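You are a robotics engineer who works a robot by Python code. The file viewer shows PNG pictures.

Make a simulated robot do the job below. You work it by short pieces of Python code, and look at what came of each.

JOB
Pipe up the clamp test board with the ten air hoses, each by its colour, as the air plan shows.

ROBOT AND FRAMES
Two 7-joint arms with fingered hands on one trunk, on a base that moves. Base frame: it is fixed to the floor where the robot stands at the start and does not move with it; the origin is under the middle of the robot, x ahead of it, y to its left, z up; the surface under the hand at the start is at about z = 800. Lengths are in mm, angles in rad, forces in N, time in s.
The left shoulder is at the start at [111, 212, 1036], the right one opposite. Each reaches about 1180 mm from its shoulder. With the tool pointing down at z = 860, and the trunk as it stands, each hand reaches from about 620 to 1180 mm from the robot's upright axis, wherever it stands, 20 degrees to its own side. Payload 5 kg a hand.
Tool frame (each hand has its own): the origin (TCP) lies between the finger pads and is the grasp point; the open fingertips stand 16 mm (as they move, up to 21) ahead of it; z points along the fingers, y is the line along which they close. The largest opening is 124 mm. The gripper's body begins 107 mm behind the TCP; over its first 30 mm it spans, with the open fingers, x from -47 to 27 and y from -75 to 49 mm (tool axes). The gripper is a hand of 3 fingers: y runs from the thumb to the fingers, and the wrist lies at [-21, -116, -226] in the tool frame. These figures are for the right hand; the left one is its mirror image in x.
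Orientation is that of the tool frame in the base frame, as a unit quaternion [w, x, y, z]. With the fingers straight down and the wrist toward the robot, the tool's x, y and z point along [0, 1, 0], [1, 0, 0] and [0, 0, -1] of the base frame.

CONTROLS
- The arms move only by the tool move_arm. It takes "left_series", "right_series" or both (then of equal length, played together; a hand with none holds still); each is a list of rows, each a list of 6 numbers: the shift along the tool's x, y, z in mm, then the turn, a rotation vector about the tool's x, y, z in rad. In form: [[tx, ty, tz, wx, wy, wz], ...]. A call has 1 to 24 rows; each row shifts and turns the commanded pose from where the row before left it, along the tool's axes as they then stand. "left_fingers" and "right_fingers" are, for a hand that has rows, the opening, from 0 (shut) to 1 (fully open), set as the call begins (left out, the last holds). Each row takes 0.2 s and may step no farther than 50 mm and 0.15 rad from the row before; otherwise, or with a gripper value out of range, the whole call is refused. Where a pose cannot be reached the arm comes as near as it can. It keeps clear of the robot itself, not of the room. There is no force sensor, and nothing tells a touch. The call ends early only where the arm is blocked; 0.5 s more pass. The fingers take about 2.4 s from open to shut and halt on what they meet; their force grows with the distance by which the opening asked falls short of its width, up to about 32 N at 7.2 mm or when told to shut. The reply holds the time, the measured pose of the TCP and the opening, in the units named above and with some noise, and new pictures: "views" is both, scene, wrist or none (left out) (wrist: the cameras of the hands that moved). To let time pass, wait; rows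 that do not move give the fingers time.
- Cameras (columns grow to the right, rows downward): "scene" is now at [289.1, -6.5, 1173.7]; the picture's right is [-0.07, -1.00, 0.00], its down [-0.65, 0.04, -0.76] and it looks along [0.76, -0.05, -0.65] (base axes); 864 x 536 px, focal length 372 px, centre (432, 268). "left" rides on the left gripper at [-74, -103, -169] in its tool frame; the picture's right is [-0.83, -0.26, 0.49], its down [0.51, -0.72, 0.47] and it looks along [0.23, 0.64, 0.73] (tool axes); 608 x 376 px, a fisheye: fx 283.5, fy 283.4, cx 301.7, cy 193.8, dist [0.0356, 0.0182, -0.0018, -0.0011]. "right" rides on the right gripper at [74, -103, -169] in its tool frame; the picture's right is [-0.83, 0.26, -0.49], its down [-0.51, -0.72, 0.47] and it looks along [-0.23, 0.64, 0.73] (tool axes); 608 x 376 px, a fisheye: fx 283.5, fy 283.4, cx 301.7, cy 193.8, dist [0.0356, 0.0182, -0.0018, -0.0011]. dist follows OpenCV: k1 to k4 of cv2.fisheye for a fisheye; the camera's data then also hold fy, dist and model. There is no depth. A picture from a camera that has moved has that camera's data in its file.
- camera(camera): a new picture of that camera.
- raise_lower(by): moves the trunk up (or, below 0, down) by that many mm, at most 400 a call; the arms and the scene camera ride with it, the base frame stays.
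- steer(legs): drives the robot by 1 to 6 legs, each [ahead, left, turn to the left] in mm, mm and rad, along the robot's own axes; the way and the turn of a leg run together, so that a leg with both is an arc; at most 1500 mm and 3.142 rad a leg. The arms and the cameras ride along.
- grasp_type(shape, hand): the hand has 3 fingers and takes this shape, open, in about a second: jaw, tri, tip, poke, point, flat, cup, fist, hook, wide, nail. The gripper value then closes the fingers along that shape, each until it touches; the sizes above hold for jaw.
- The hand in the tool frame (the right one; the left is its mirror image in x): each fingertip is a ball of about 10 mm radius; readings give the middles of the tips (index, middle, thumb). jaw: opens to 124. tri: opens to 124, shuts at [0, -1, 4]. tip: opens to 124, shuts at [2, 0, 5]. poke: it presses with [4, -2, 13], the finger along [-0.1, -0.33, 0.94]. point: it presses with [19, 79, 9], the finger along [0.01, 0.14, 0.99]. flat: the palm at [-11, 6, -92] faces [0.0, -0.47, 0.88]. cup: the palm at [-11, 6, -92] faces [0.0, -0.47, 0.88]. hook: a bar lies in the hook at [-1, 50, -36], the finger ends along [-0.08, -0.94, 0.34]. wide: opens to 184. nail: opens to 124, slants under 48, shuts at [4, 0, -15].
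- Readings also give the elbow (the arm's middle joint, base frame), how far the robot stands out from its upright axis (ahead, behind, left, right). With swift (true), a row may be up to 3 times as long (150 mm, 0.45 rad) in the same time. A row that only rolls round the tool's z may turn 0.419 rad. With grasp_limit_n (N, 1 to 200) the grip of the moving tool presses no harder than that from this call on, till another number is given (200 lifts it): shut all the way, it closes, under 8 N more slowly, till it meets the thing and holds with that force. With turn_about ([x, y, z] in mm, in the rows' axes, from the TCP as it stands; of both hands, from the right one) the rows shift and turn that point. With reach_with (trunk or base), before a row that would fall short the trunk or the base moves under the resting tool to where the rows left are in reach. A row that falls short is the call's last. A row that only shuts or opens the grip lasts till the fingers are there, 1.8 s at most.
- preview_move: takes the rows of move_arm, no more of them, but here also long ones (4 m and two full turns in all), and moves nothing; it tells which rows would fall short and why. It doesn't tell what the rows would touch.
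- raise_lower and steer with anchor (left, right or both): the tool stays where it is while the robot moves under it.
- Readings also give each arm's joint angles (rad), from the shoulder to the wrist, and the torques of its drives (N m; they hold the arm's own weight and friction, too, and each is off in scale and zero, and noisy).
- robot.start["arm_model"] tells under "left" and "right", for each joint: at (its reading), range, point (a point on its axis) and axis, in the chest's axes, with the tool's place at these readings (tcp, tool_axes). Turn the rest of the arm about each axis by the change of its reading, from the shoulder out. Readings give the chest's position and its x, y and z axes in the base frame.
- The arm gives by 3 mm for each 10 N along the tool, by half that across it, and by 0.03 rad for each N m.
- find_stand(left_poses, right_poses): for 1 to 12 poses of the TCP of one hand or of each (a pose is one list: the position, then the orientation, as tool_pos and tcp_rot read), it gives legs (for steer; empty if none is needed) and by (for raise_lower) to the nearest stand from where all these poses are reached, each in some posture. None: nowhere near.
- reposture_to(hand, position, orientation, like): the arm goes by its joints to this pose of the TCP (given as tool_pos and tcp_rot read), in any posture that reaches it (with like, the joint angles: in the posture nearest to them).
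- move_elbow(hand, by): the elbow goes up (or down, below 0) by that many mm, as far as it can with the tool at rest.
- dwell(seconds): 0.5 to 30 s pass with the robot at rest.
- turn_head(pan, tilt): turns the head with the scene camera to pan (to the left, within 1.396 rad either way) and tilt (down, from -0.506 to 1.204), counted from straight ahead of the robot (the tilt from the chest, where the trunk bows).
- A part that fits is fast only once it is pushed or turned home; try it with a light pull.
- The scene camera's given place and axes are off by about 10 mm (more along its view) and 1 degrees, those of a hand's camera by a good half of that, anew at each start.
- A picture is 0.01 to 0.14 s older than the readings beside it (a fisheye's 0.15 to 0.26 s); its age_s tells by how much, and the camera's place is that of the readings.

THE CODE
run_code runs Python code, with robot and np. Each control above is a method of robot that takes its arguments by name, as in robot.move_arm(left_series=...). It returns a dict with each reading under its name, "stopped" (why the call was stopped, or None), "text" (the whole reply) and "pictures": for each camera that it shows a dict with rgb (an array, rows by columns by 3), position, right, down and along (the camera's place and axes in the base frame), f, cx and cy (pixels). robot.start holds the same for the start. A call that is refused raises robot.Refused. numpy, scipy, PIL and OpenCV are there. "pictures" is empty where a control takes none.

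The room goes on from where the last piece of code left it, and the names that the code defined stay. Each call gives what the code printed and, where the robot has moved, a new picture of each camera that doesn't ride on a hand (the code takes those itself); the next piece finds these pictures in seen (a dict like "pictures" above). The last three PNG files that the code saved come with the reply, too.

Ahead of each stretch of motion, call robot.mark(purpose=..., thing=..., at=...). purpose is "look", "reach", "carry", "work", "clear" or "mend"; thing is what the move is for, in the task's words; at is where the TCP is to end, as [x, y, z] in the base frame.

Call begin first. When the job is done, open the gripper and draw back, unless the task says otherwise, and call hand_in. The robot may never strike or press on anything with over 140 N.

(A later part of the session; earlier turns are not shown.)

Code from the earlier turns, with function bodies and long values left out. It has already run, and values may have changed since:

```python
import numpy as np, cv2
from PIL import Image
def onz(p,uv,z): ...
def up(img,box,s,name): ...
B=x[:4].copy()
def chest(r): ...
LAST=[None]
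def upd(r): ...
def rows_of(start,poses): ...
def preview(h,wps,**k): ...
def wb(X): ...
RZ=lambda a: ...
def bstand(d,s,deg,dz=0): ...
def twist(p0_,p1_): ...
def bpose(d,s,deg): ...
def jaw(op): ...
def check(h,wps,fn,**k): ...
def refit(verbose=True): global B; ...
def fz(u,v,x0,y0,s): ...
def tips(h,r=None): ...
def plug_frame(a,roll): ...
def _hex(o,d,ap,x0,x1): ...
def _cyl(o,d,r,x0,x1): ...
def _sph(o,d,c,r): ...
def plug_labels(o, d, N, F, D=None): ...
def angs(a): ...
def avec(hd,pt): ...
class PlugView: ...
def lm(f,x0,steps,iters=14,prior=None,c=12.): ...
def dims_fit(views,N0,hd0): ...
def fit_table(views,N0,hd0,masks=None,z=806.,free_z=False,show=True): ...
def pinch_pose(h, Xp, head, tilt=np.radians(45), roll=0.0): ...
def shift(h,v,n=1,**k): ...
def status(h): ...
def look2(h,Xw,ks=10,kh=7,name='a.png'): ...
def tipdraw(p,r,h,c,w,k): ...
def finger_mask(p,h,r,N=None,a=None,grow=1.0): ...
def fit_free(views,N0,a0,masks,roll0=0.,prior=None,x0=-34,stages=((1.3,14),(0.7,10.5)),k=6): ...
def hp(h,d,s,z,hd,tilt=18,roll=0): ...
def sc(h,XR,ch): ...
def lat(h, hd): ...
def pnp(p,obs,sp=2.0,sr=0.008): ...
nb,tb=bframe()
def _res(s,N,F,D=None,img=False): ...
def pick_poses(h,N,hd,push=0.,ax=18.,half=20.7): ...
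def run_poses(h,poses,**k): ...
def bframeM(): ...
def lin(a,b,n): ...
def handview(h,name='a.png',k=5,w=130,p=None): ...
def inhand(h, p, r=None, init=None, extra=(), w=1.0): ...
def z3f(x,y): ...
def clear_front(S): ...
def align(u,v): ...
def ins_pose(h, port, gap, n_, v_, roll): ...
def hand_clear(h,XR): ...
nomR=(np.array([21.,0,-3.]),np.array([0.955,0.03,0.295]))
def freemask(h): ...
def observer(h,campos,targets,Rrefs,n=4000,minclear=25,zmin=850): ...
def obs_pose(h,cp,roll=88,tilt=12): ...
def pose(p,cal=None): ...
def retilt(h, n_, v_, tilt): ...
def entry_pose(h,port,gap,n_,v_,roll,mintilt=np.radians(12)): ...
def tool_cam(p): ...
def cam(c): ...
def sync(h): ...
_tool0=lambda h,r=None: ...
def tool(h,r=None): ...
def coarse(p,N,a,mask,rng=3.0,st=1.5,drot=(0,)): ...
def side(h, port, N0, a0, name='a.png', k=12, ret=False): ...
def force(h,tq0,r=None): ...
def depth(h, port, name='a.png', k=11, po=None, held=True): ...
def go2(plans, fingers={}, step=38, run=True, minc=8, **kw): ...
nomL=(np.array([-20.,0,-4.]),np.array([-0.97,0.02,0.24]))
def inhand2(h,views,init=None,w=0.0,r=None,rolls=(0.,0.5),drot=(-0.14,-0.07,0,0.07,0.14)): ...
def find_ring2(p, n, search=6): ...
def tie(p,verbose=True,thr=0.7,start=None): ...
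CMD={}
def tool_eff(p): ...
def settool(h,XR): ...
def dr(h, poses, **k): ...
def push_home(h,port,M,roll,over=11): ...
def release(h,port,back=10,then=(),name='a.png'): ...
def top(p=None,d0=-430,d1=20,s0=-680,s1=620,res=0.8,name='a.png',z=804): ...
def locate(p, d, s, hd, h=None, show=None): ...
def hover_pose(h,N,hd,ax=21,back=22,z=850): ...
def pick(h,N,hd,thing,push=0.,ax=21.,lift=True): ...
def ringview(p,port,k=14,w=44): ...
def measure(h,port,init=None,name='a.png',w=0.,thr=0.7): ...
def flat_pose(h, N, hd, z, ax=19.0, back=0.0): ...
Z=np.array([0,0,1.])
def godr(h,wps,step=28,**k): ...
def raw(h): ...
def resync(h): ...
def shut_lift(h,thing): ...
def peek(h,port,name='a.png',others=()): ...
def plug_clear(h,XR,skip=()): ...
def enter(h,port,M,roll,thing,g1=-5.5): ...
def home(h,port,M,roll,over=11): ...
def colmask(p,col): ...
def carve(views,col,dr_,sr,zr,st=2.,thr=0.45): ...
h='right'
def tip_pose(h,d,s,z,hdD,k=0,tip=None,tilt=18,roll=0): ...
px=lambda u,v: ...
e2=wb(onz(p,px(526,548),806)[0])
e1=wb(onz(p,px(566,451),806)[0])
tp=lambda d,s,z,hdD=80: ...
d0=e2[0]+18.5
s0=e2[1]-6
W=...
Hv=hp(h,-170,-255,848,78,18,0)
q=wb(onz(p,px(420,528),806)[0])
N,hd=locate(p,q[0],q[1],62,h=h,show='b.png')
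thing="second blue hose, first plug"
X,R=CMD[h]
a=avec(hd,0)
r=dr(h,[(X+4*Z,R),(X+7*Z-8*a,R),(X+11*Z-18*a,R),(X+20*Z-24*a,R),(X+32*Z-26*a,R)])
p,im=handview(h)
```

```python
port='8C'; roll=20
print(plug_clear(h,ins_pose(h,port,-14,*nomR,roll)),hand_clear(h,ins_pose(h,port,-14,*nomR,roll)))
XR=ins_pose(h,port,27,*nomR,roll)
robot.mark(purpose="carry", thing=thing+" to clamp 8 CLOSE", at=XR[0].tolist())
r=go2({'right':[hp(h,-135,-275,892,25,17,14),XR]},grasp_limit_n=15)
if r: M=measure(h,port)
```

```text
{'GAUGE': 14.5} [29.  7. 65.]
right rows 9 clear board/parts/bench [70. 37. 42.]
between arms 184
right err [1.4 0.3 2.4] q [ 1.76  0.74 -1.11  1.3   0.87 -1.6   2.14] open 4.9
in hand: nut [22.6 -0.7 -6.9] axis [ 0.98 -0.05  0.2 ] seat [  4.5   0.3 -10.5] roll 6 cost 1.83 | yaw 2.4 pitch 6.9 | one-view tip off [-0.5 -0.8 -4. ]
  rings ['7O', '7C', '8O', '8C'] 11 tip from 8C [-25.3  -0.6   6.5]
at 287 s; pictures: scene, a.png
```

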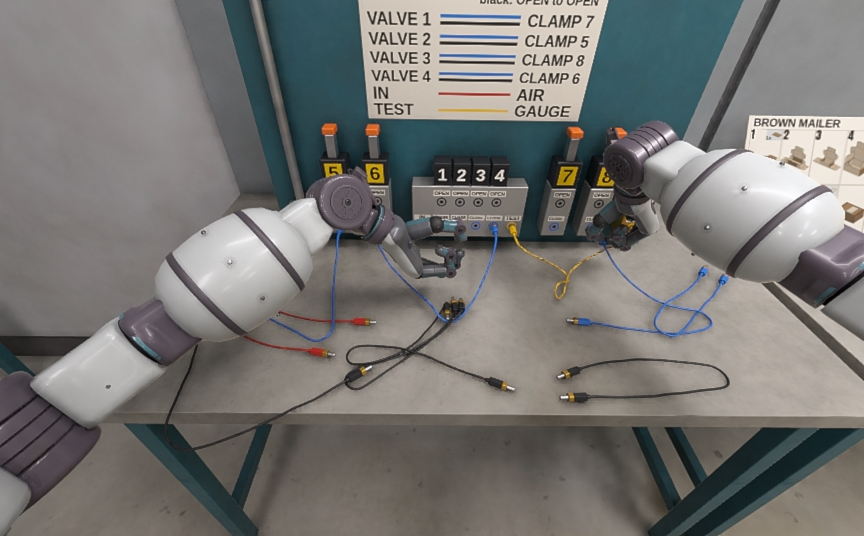

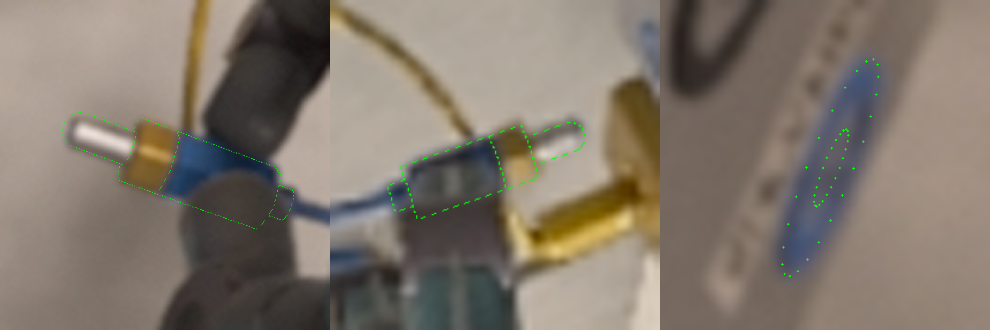

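```python
F,d=enter(h,port,M,roll,thing)
```

```text
entered: F [1.7 0.5 0.7]
  depth: nut 11.0 mm before the face, pitch 0, cost 1.61
at 289 s; pictures: scene, a.png
```

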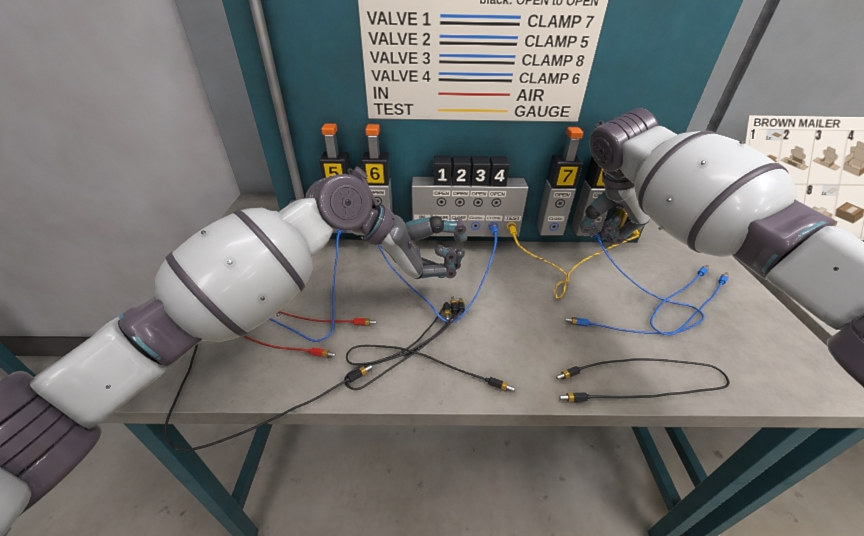

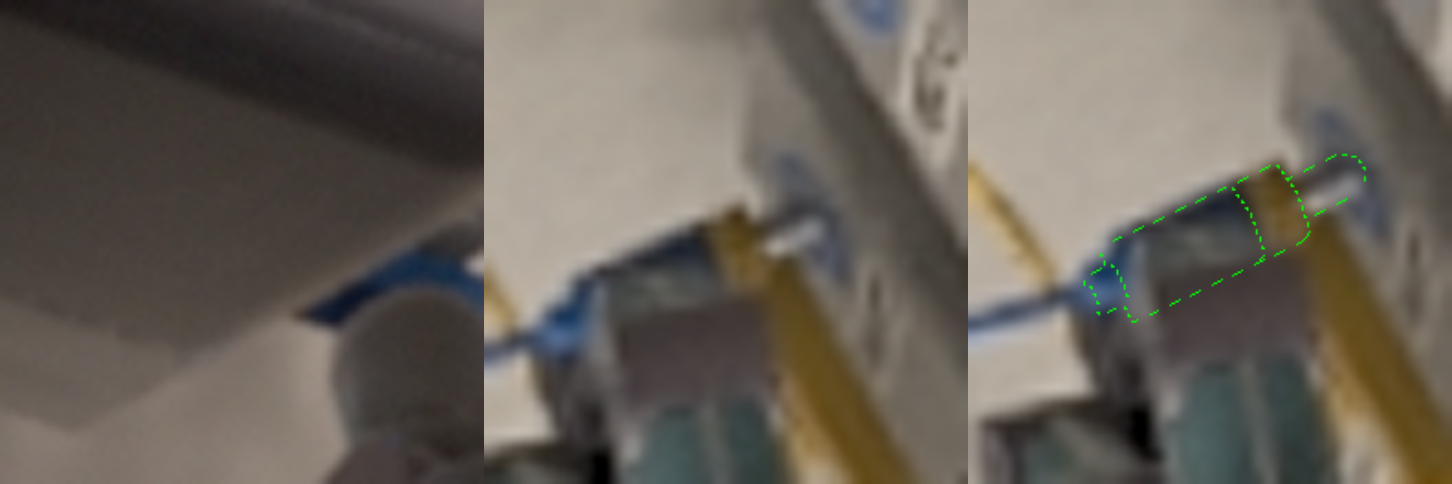

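```python
F,d=home(h,port,M,roll)
```

```text
pushed: F [14.3 -1.2  2.2] tips [6.6, 11.6, -14.3] [-0.9, -13.7, -17.0]
  depth: nut 1.0 mm before the face, pitch 0, cost 1.69
at 291 s; pictures: scene, a.png
```

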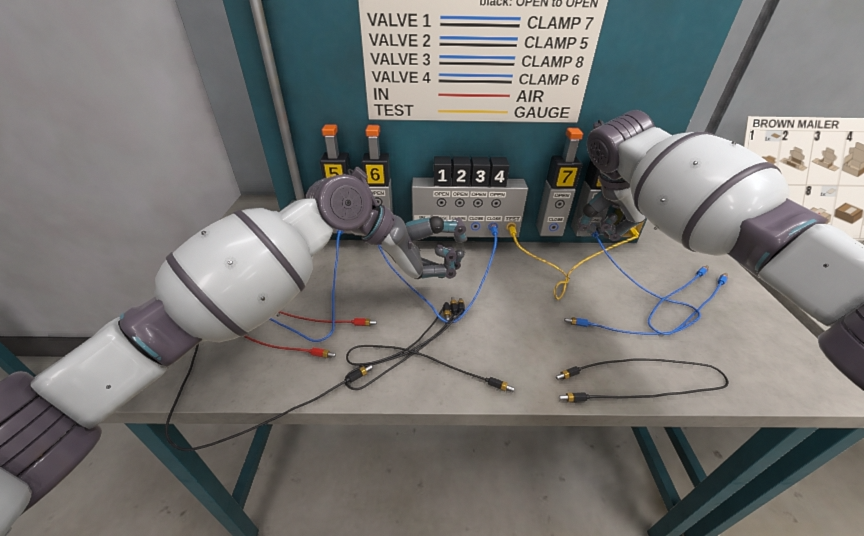

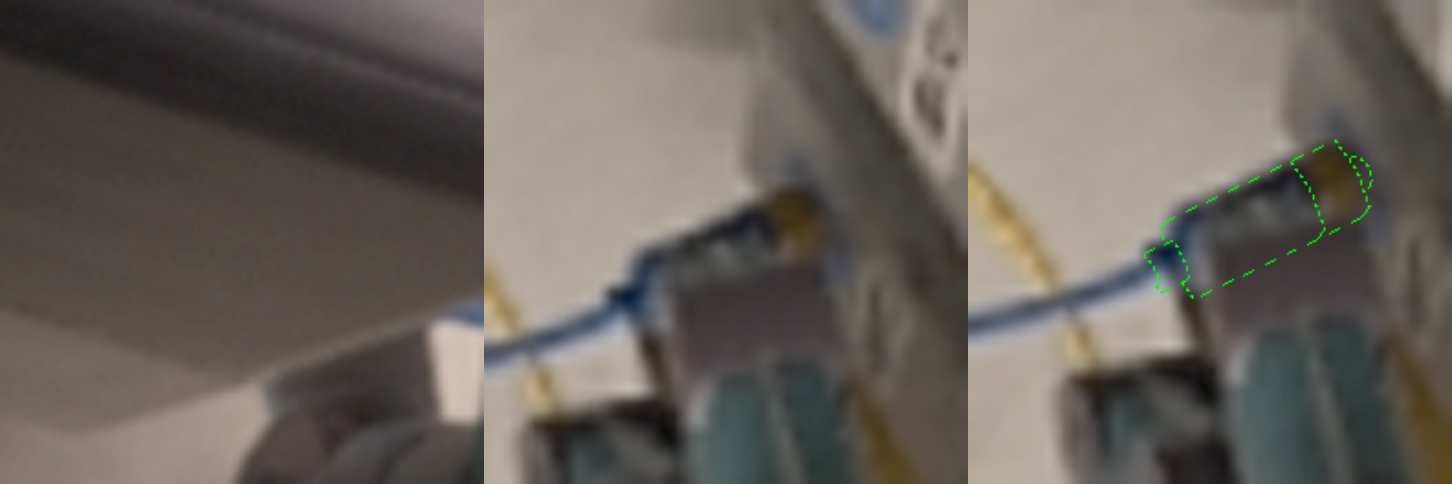

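```python
X,R=CMD[h]; dr(h,[(X+2.2*nb,R)]); print(force(h,M['tq']).round(1))
release(h,port,back=9.5)
ps=cam('scene'); top(ps,-430,0,-640,200,0.6,name='b.png');
```

```text
[20.4 -1.1  2.9]
unloaded F [0.5 0.9 1. ] opened 20.7
  depth: nut 0.5 mm before the face, pitch 3, cost 1.67
  depth: nut 3.0 mm before the face, pitch 7, cost 1.26
at 295 s; pictures: scene, a.png, b.png
```

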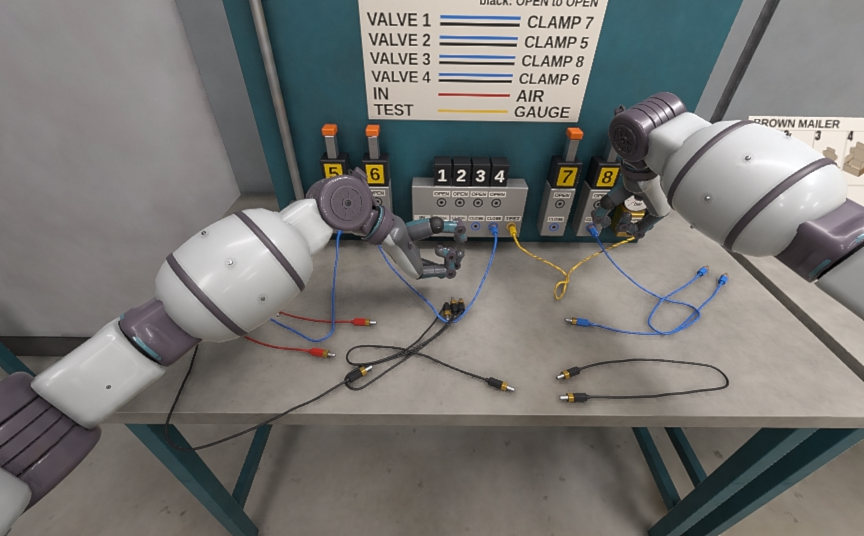

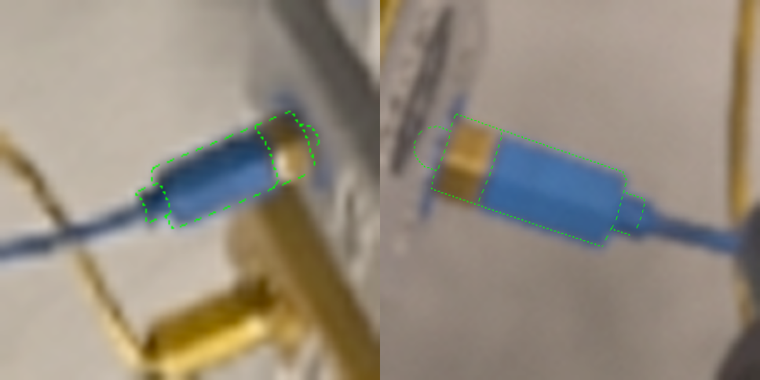

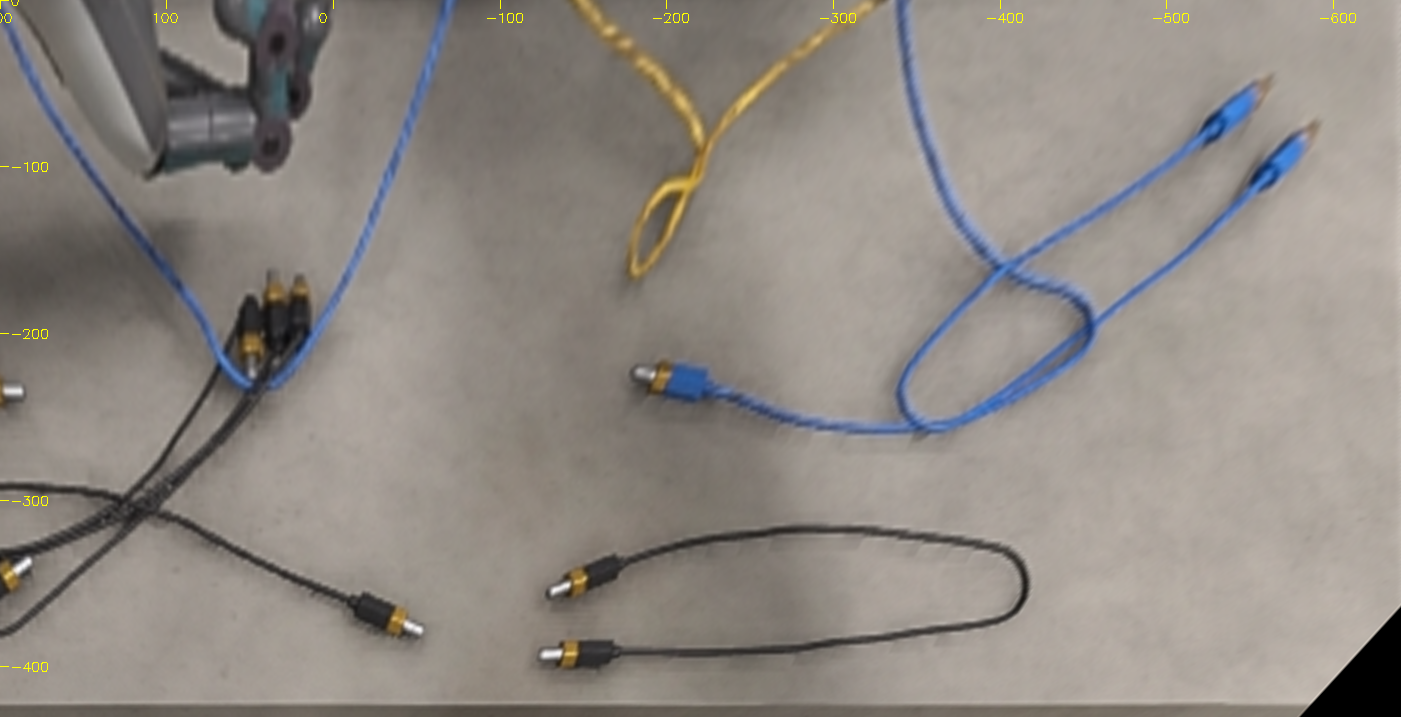

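```python
thing='second blue hose, second plug'
for ro in (-10,-14,-17,-20): XR=ins_pose(h,'3C',-14,*nomR,ro); print(ro,plug_clear(h,XR),hand_clear(h,XR),round(sc(h,XR,chest(LAST[0])),2))
N0,hd0=locate(ps,-225,-192,80)
CMD[h]=LAST[0]['right_raw']; settool(h,CMD[h])
Hv=hover_pose(h,N0,hd0)
robot.mark(purpose="reach", thing=thing, at=pick_poses(h,N0,hd0,ax=21)[-1][0].tolist())
r=go2({'right':[hp(h,-150,-285,915,35,18,10),Hv],'left':[obs_pose('left',(-120,440,1040))]})
if r:
    p=cam(h); tie(p); CMD[h]=tool_eff(p); settool(h,CMD[h]); N,hd=locate(p,*wb(N0)[:2],np.degrees(hd0-B[3]),h=h,show='a.png')
```

```text
-10 {'4C': 4.1, 'TEST': 34.5} [29.  6. 67.] 0.38
-14 {'4C': 6.7, 'TEST': 36.9} [29.  6. 64.] 0.23
-17 {'4C': 8.7, 'TEST': 38.8} [29.  6. 61.] 0.19
-20 {'4C': 10.6} [29.  5. 58.] 0.17
plug at [-227.1 -191.   806. ] heading 77.6 cost 1.19
left rows 12 clear board/parts/bench [146. 100.  63.]
right rows 12 clear board/parts/bench [69. 41. 39.]
between arms 263
right err [-1.4  0.3 -1. ] q [ 1.59  1.18 -1.24  1.96  0.78 -0.99  1.4 ] open 20.8
left err [ 1.6 -0.7 -1.1] q [ 1.41  0.83 -0.74  1.52  1.8  -1.23  2.17] open 20.9
right rings ['IN', '1C', '2C', '3C', '7C', '8O'] rms 0.02 cal [-4.1  3.1  2.8] [0.06 0.5  0.57]
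plug at [-227.9 -190.9  806. ] heading 78.4 cost 0.42
at 297 s; pictures: scene, a.png
```

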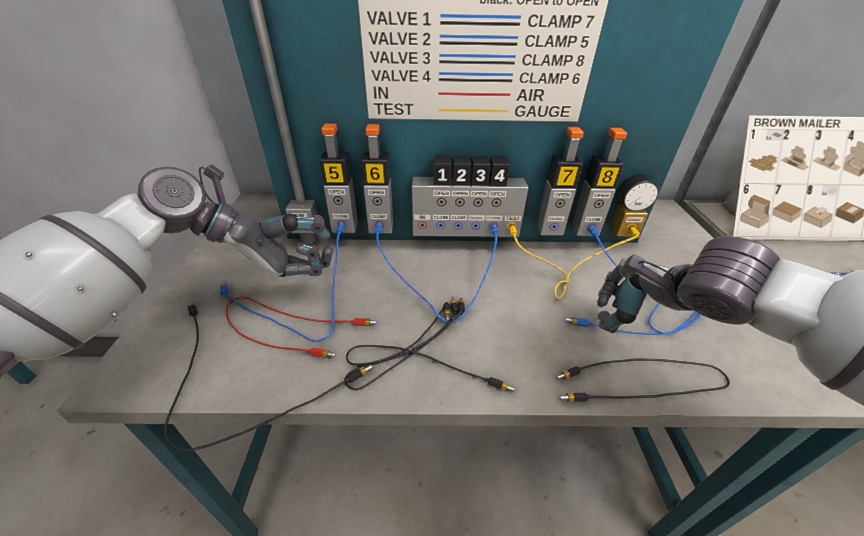

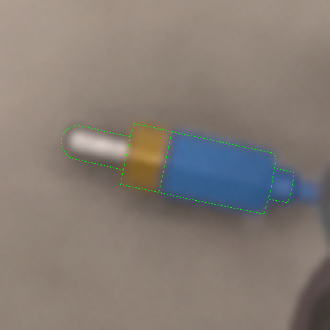

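```python
r=pick(h,N,hd,thing); p,im=handview(h,name='b.png')
port='3C'; roll=-14
if 3<r['right_opening']<9:
    XR=ins_pose(h,port,27,*nomR,roll)
    robot.mark(purpose="carry", thing=thing+" to valve 3 CLOSE", at=XR[0].tolist())
    r=go2({'right':[hp(h,-190,-110,905,55,18,0),hp(h,-125,22,912,18,17,-8),XR]},grasp_limit_n=15)
    if r: M=measure(h,port)
```

```text
shut: open 7.9 tips [6.1, 13.4, -13.7] [3.3, -16.5, -17.5]
lifted: open 5.7
right rows 13 clear board/parts/bench [70. 39. 44.]
between arms 73
right err [-0.3  2.6 -1.8] q [ 1.96  0.22 -1.61  1.14  0.67 -1.96  2.43] open 4.3
in hand: nut [25.3  0.  -3.9] axis [ 0.98 -0.03  0.2 ] seat [ 4.5  0.7 -8.1] roll -6 cost 1.01 | yaw 4.9 pitch 4.5 | one-view tip off [-0.1 -1.3 -1.1]
  rings ['1O', '2O', '3O', '4O', '1C', '2C', '3C'] 9 tip from 3C [-22.5   3.1  -2.1]
at 304 s; pictures: scene, b.png, a.png
```

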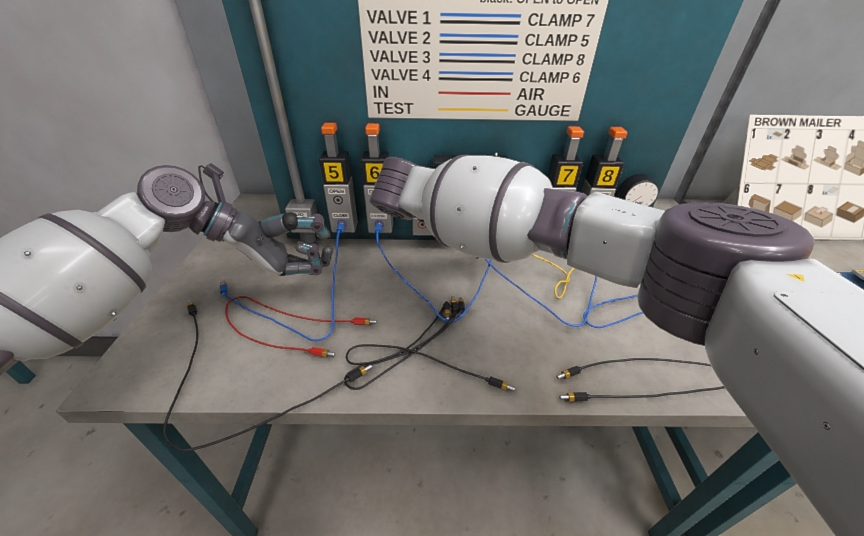

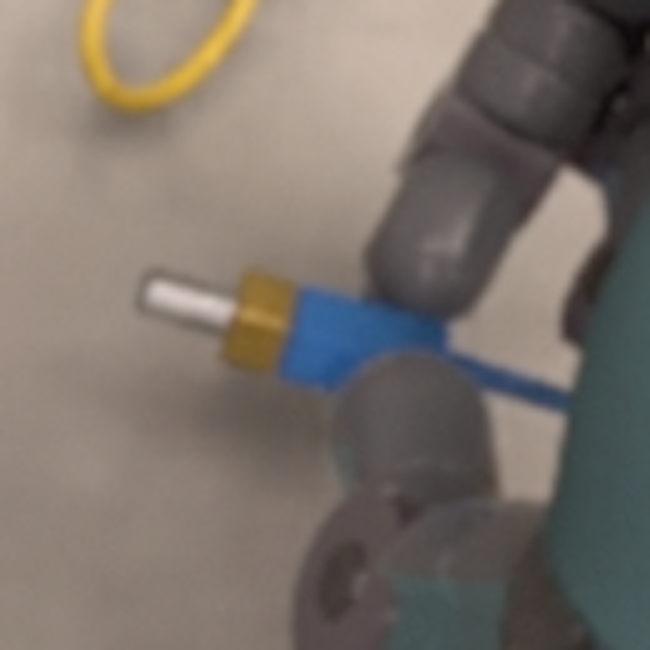

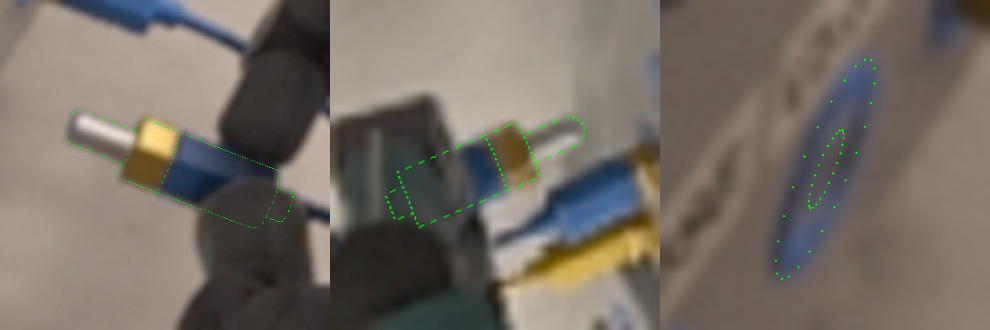

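```python
src='''
def dr(h,poses,**k):
    rows=rows_of(CMD[h],poses); t=robot.preview_move(**{h+'_series':rows})['text']
    if not t.startswith('every'): raise RuntimeError('would fall short: '+t[:400])
    r=upd(robot.move_arm(**{h+'_series':rows},**k)); CMD[h]=poses[-1]
    r[h+'_raw']=_tool0(h,r)
    if r['stopped']: print('STOPPED',r['stopped']); CMD[h]=r[h+'_raw']
    settool(h,CMD[h]); return r
'''
open('lib25.py','w').write(src); exec(src)
n2,v2=retilt(h,M['n'],M['v'],np.radians(15))
print(preview(h,[entry_pose(h,port,5,M['n'],M['v'],roll),ins_pose(h,port,-27,n2,v2,roll)])[:300])
F,d=enter(h,port,M,roll,thing)
```

```text
every row is in reach
right fingertips at the last pose, as now bent (base frame): [[882.0, -109.0, 888.0], [846.0, -88.0, 933.0], [875.0, -84.0, 883.0]]
entered: F [ 2.8 -1.9 -0.5]
  depth: nut 12.0 mm before the face, pitch 7, cost 1.60
at 306 s; pictures: scene, a.png
```

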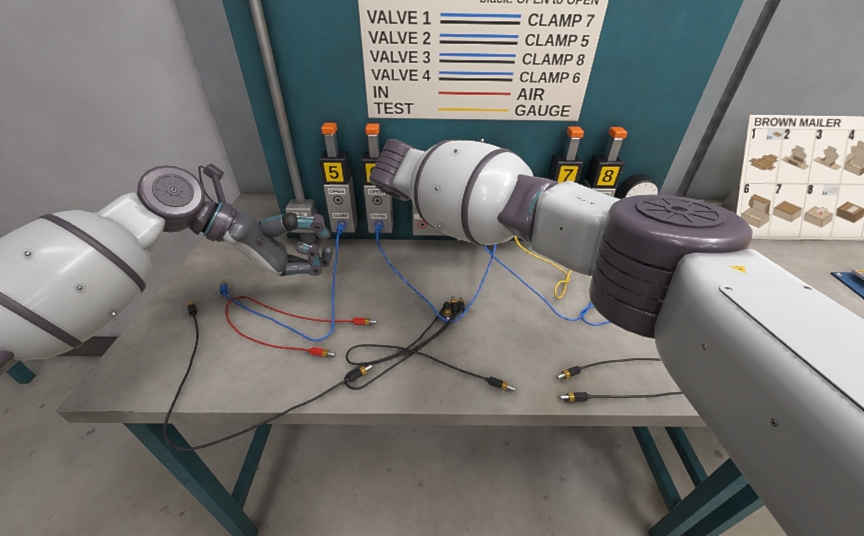

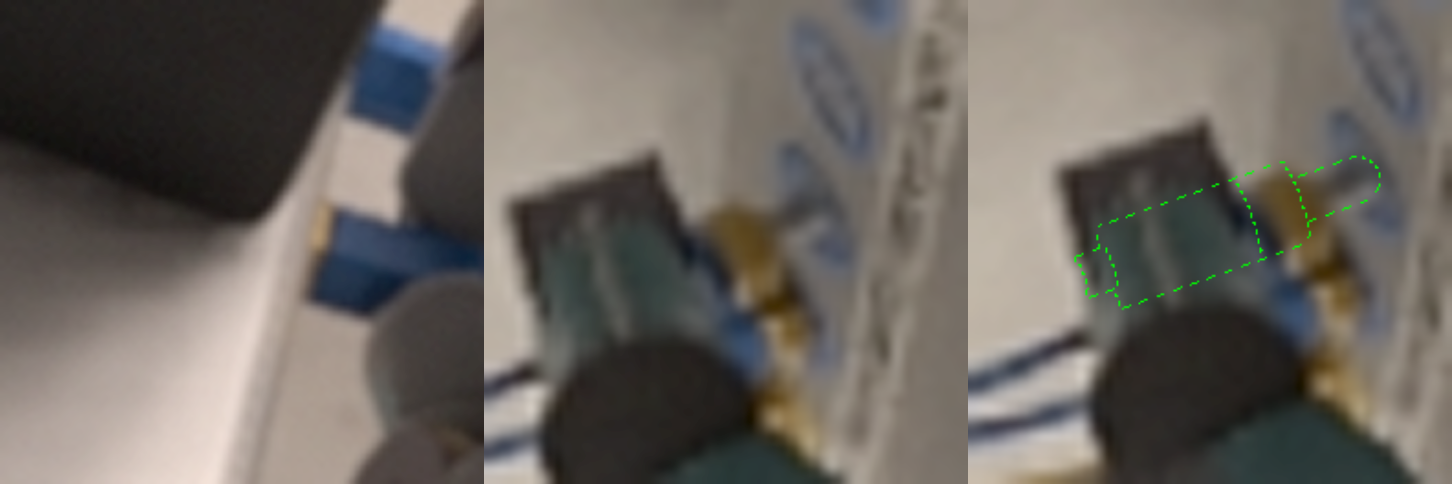

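```python
CMD[h]=(CMD[h][0]-0.8*tb,CMD[h][1])
F,d=home(h,port,M,roll,over=12)
```

```text
pushed: F [22.1 -2.3  3.7] tips [5.9, 12.4, -12.9] [-1.6, -14.7, -16.9]
  depth: nut 5.5 mm before the face, pitch -3, cost 1.64
at 308 s; pictures: scene, a.png
```

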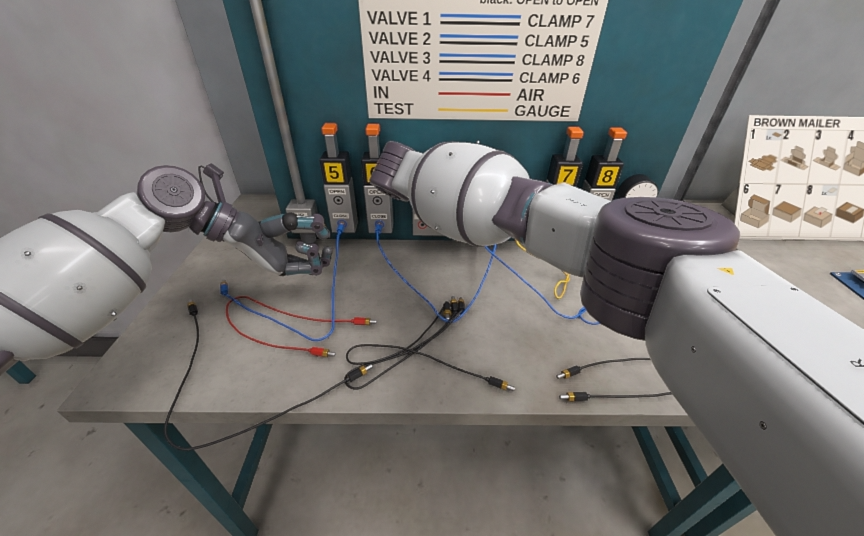

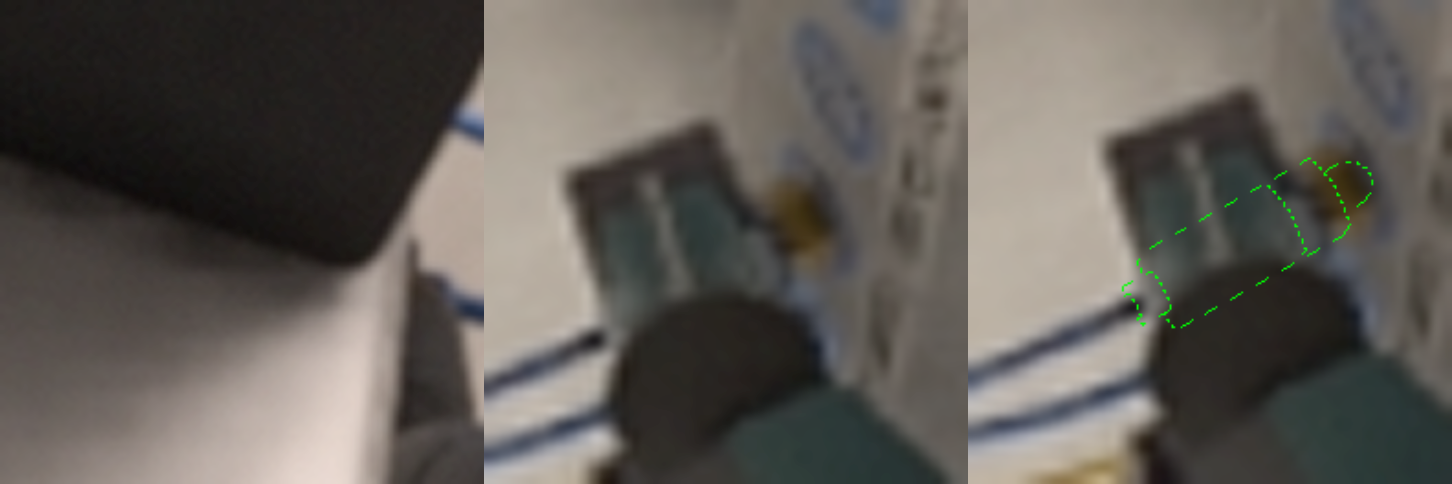

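```python
release(h,port,back=10.5)
ps=cam('scene'); top(ps,-430,0,-640,640,0.9,name='b.png');
```

```text
unloaded F [-4.7 -2.2  2. ] opened 19.6
  depth: nut 1.0 mm before the face, pitch -3, cost 1.80
  depth: nut 0.5 mm before the face, pitch -3, cost 1.37
at 311 s; pictures: scene, a.png, b.png
```

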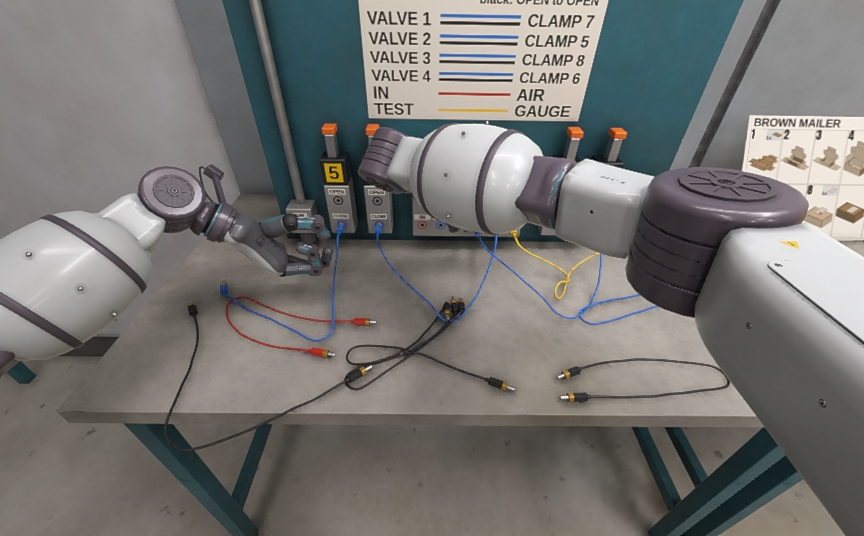

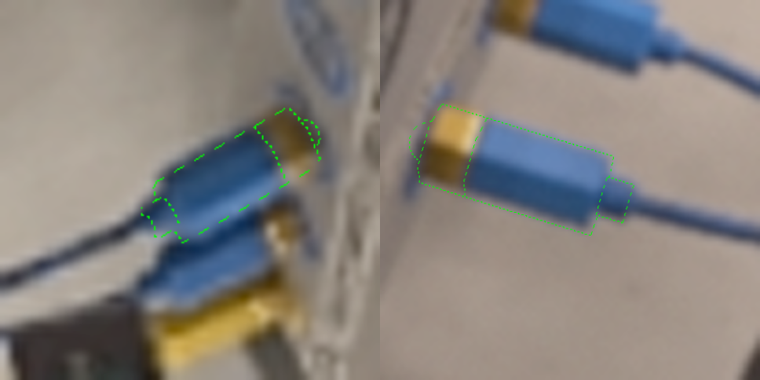

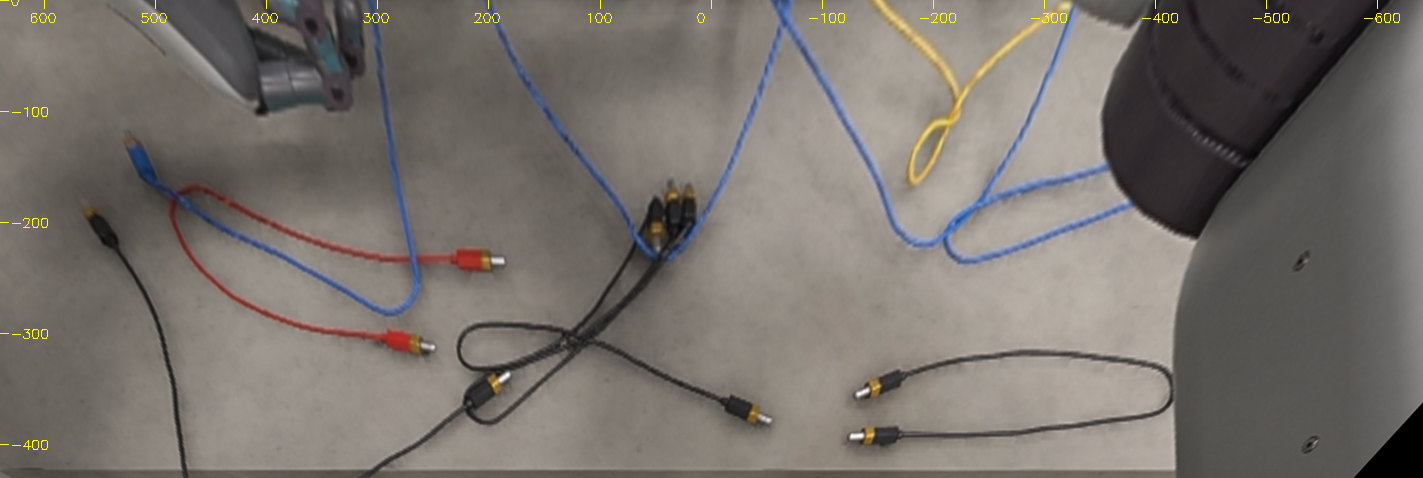

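```python
up(ps['rgb'],(205,270,395,370),7,'a.png')
pr=cam('right'); pl=cam('left')
print(wb(tool('right')[0]))
```

```text
[-59.72 -11.26 907.67]
at 311 s; pictures: a.png
```

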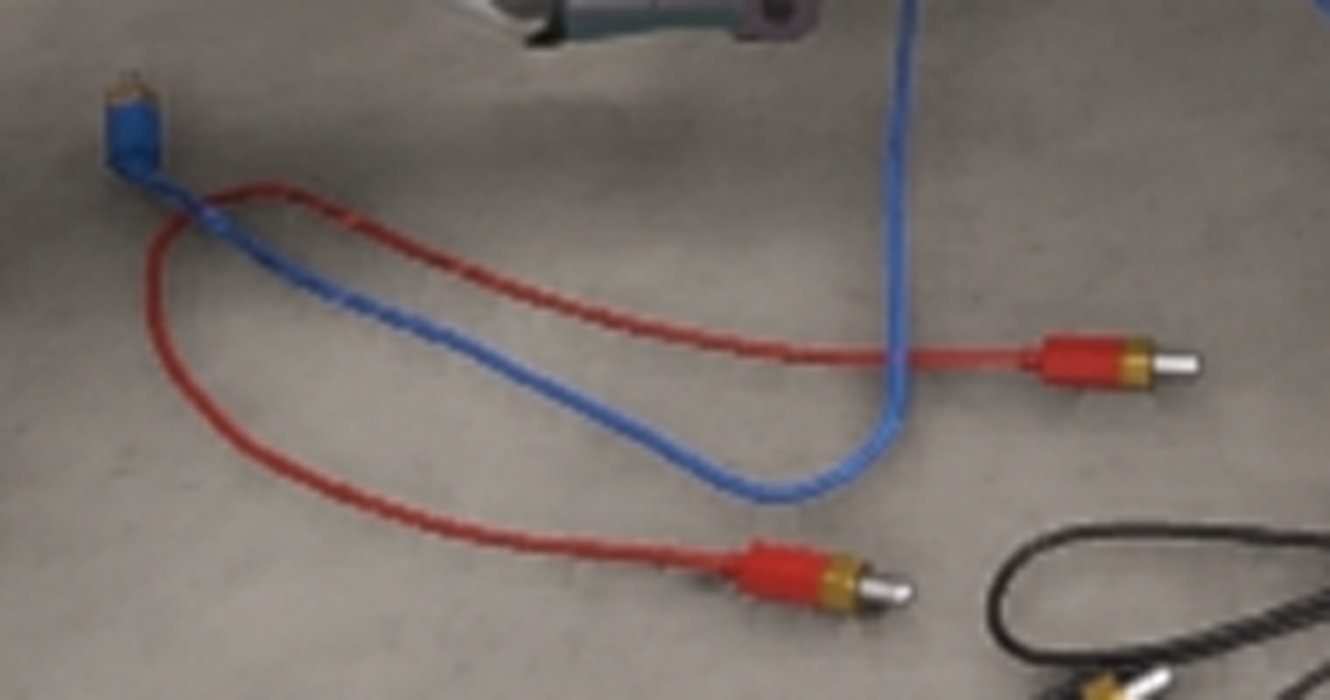

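```python
CMD[h]=LAST[0]['right_raw']; settool(h,CMD[h])
T=obs_pose('right',(-125,-110,1050))
robot.mark(purpose="clear", thing="second blue hose in valve 3 CLOSE", at=T[0].tolist())
r=go2({'right':[hp(h,-120,10,950,0,14,10),T]})
ps=cam('scene'); top(ps,-430,0,-640,640,0.9,name='b.png');
```

```text
right rows 16 clear board/parts/bench [67. 51. 76.]
between arms 97
right err [0.9 0.4 1.5] q [ 1.56  0.72 -0.99  1.62  1.71 -1.05  2.42] open 20.6
at 315 s; pictures: scene, b.png
```

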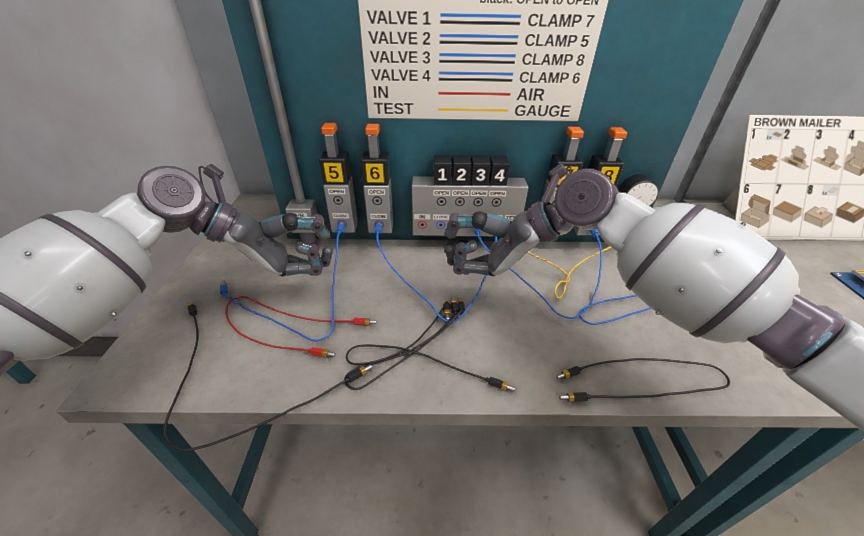

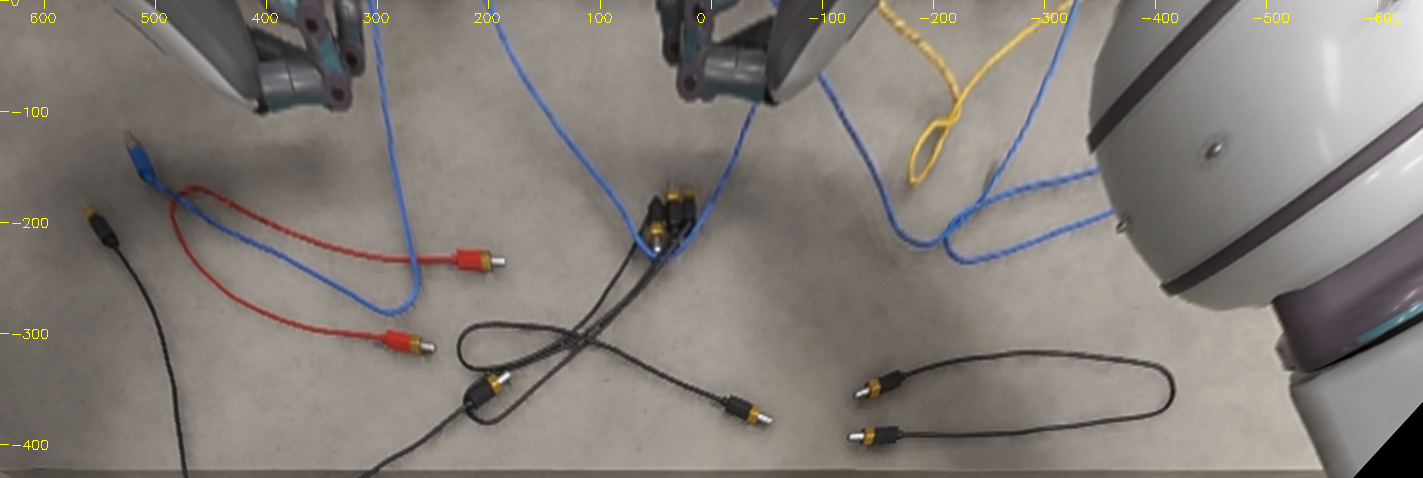

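```python
tasks={'H2':('left',hp('left',-140,515,811,20,18)),'Hhi':('left',hp('left',-290,280,1020,0,18,-20)),'2C':('left',ins_pose('left','2C',-14,*nomL,-42)),'1C':('left',ins_pose('left','1C',-14,*nomL,-42)),
'F':('left',hp('left',-140,-455,811,-72,18)),'F2':('left',hp('left',-140,-480,811,-60,18)),'7C':('left',ins_pose('left','7C',-14,*nomL,-47)),
'red1':('left',hp('left',-235,215,811,-92,18)),'red2':('left',hp('left',-305,280,811,-100,18)),'IN':('left',ins_pose('left','IN',-14,*nomL,-42)),'AIR':('left',ins_pose('left','AIR',-14,*nomL,-47)),
'oR-430':('right',obs_pose('right',(-120,-430,1040))),'oR-70':('right',obs_pose('right',(-120,-70,1040))),'oR-700':('right',obs_pose('right',(-120,-700,1040))),'oR-850':('right',obs_pose('right',(-200,-850,1060)))}
st=[(-990,-100,0),(-990,-170,0),(-990,-240,0),(-990,-320,0),(-990,-400,0)]
print(st)
for k,(hh,XR) in tasks.items(): print('%9s'%k,[round(float(sc(hh,XR,bstand(*s_))),2) for s_ in st])
print(LAST[0]['text'][-900:])
```

```text
[(-990, -100, 0), (-990, -170, 0), (-990, -240, 0), (-990, -320, 0), (-990, -400, 0)]
       H2 [0.43, 0.37, 0.63, 0.57, -1.0]
      Hhi [0.33, 0.42, 0.58, 0.62, 0.64]
       2C [0.64, 0.35, 0.67, 0.65, 0.76]
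       1C [0.69, 0.75, 0.67, 0.7, 0.72]
        F [0.2, 0.36, 0.51, 0.66, 0.76]
       F2 [0.05, 0.22, 0.39, 0.55, 0.67]
       7C [0.54, 0.56, 0.55, 0.68, 0.67]
     red1 [0.63, 0.7, 0.8, 0.94, 1.11]
     red2 [0.58, 0.68, 0.8, 0.97, 1.02]
       IN [0.69, 0.81, 0.73, 0.8, 0.71]
      AIR [0.72, 0.44, -1.0, -1.0, -1.0]
   oR-430 [0.79, 0.71, 0.74, 0.66, 0.51]
    oR-70 [0.43, 0.45, 0.44, 0.35, 0.21]
   oR-700 [0.64, 0.66, 0.74, 0.76, 0.75]
   oR-850 [0.45, 0.56, 0.64, 0.71, 0.83]
oint angles: [1.412, 0.829, -0.745, 1.52, 1.799, -1.229, 2.175]
left_joint torques: [38.26, 14.87, 19.72, 5.38, 1.17, 0.95, 0.17]
left_elbow: [159.9, 450.6, 978.7]
right_tool_pos: [714.0, -38.6, 942.8]
right_tcp_rot: [-0.695, 0.719, -0.017, 0.019]
right_opening: 20.6
right_shape: nail
right_fingertips: [[5.7, 21.4, -14.1], [-11.8, -5.4, -57.0], [1.2, -21.0, -17.0]]
right_joint angles: [1.562, 0.716, -0.988, 1.616, 1.712, -1.049, 2.417]
right_joint torques: [43.96, 6.86, 15.01, 7.8, 0.71, 1.17, -0.09]
right_elbow: [384.0, -578.7, 994.1]
right joints allow a turn about the tool's z of: [1.571, -6.283]
trunk travel left (down, up): [-373.0, 191.0]
robot x, y, heading: [-106.3, -148.8, 0.162]
stands out: [883.0, 279.0, 642.0, 599.0]
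chest position: [-42.3, -137.1, 1188.4]
chest axes: [[0.8428, 0.1339, -0.5213], [-0.1568, 0.9876, 0.0001], [0.5148, 0.0817, 0.8534]]
head pan, tilt: [0.0, 0.682]
at 315 s; pictures: none, as the robot has not moved
```

```python
ps=cam('scene'); N0,hd0=locate(ps,-127,520,22)
thing='blue hose from clamp 5, second plug'
robot.mark(purpose="reach", thing=thing, at=pick_poses('left',N0,hd0,ax=21)[-1][0].tolist())
cur=LAST[0]['robot x, y, heading']; leg=twist(cur,bpose(-990,-180,0)); print(leg)
r=upd(robot.steer(legs=[leg],anchor='left')); print(r['stopped'],r['robot x, y, heading'],wb(np.r_[r['robot x, y, heading'][:2],0]))
h='left'; Hv=hover_pose(h,N0,hd0)
r=go2({'left':[hp(h,-165,430,925,12,16,-35),Hv]})
if r:
    p=cam(h); tie(p); CMD[h]=tool_eff(p); settool(h,CMD[h]); N,hd=locate(p,*wb(N0)[:2],np.degrees(hd0-B[3]),h=h,show='a.png')
    Image.fromarray(cv2.resize(p['rgb'],None,fx=1.6,fy=1.6,interpolation=cv2.INTER_CUBIC)).save('b.png')
```

```text
plug at [-133.7  518.8  806. ] heading 29.2 cost 0.65
[0.5979886502355096, -268.5796887591719, -0.0005815916092867801]
None [-64.4, -402.9, 0.152] [-990.16 -168.95    0.  ]
left rows 15 clear board/parts/bench [116.  83.  39.]
between arms 488
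left err [ 1.1 -1.9 -2.5] q [ 1.72  0.93 -1.2   1.16  0.68 -1.83  2.45] open 20.9
left no rings
plug at [-132.6  517.   806. ] heading 25.1 cost 0.66
at 324 s; pictures: scene, a.png, b.png
```

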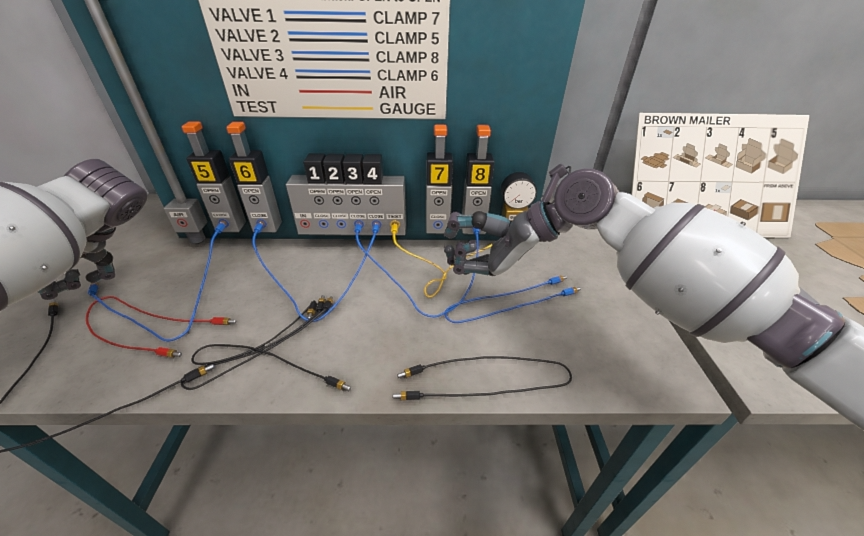

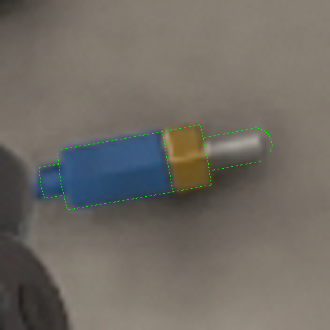

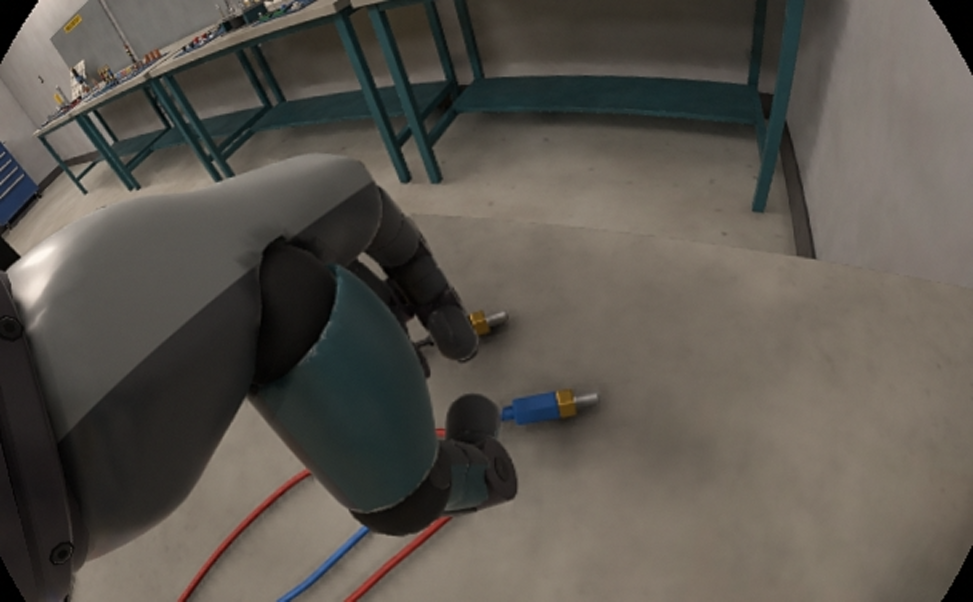

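```python
CMD[h]=(CMD[h][0]+1.0*Z,CMD[h][1])
r=pick(h,N,hd,thing); p,im=handview(h,name='b.png')
port='2C'; roll=-42
print(plug_clear(h,ins_pose(h,port,-14,*nomL,roll)))
if 3<r['left_opening']<9:
    XR=ins_pose(h,port,28,*nomL,roll)
    robot.mark(purpose="carry", thing=thing+" to valve 2 CLOSE", at=XR[0].tolist())
    r=go2({'left':[hp(h,-215,440,965,15,18,-10),hp(h,-290,290,1030,0,18,-25),hp(h,-215,110,975,-8,17,-38),hp(h,-125,20,905,-3,16,-42),XR]},grasp_limit_n=15)
    if r: M=measure(h,port)
```

```text
shut: open 5.6 tips [-6.0, 11.3, -13.9] [-3.1, -15.8, -17.8]
lifted: open 5.3
{'3C': 19.1}
left rows 22 clear board/parts/bench [58. 47. 51.]
between arms 186
left err [-0.6  1.9 -1.4] q [ 1.72  0.61 -1.04  1.3   1.13 -1.55  2.28] open 3.9
in hand: nut [-25.5  -2.   -3. ] axis [-0.98 -0.03  0.21] seat [-4.5 -1.4 -7.5] roll 12 cost 1.68 | yaw -1.2 pitch 2.6 | one-view tip off [-0.1 -0.2 -1.8]
  rings ['IN', '1O', '2O', '3O', '4O', '1C', '2C'] 8 tip from 2C [-22.9  -0.7   1.6]
at 333 s; pictures: scene, b.png, a.png
```

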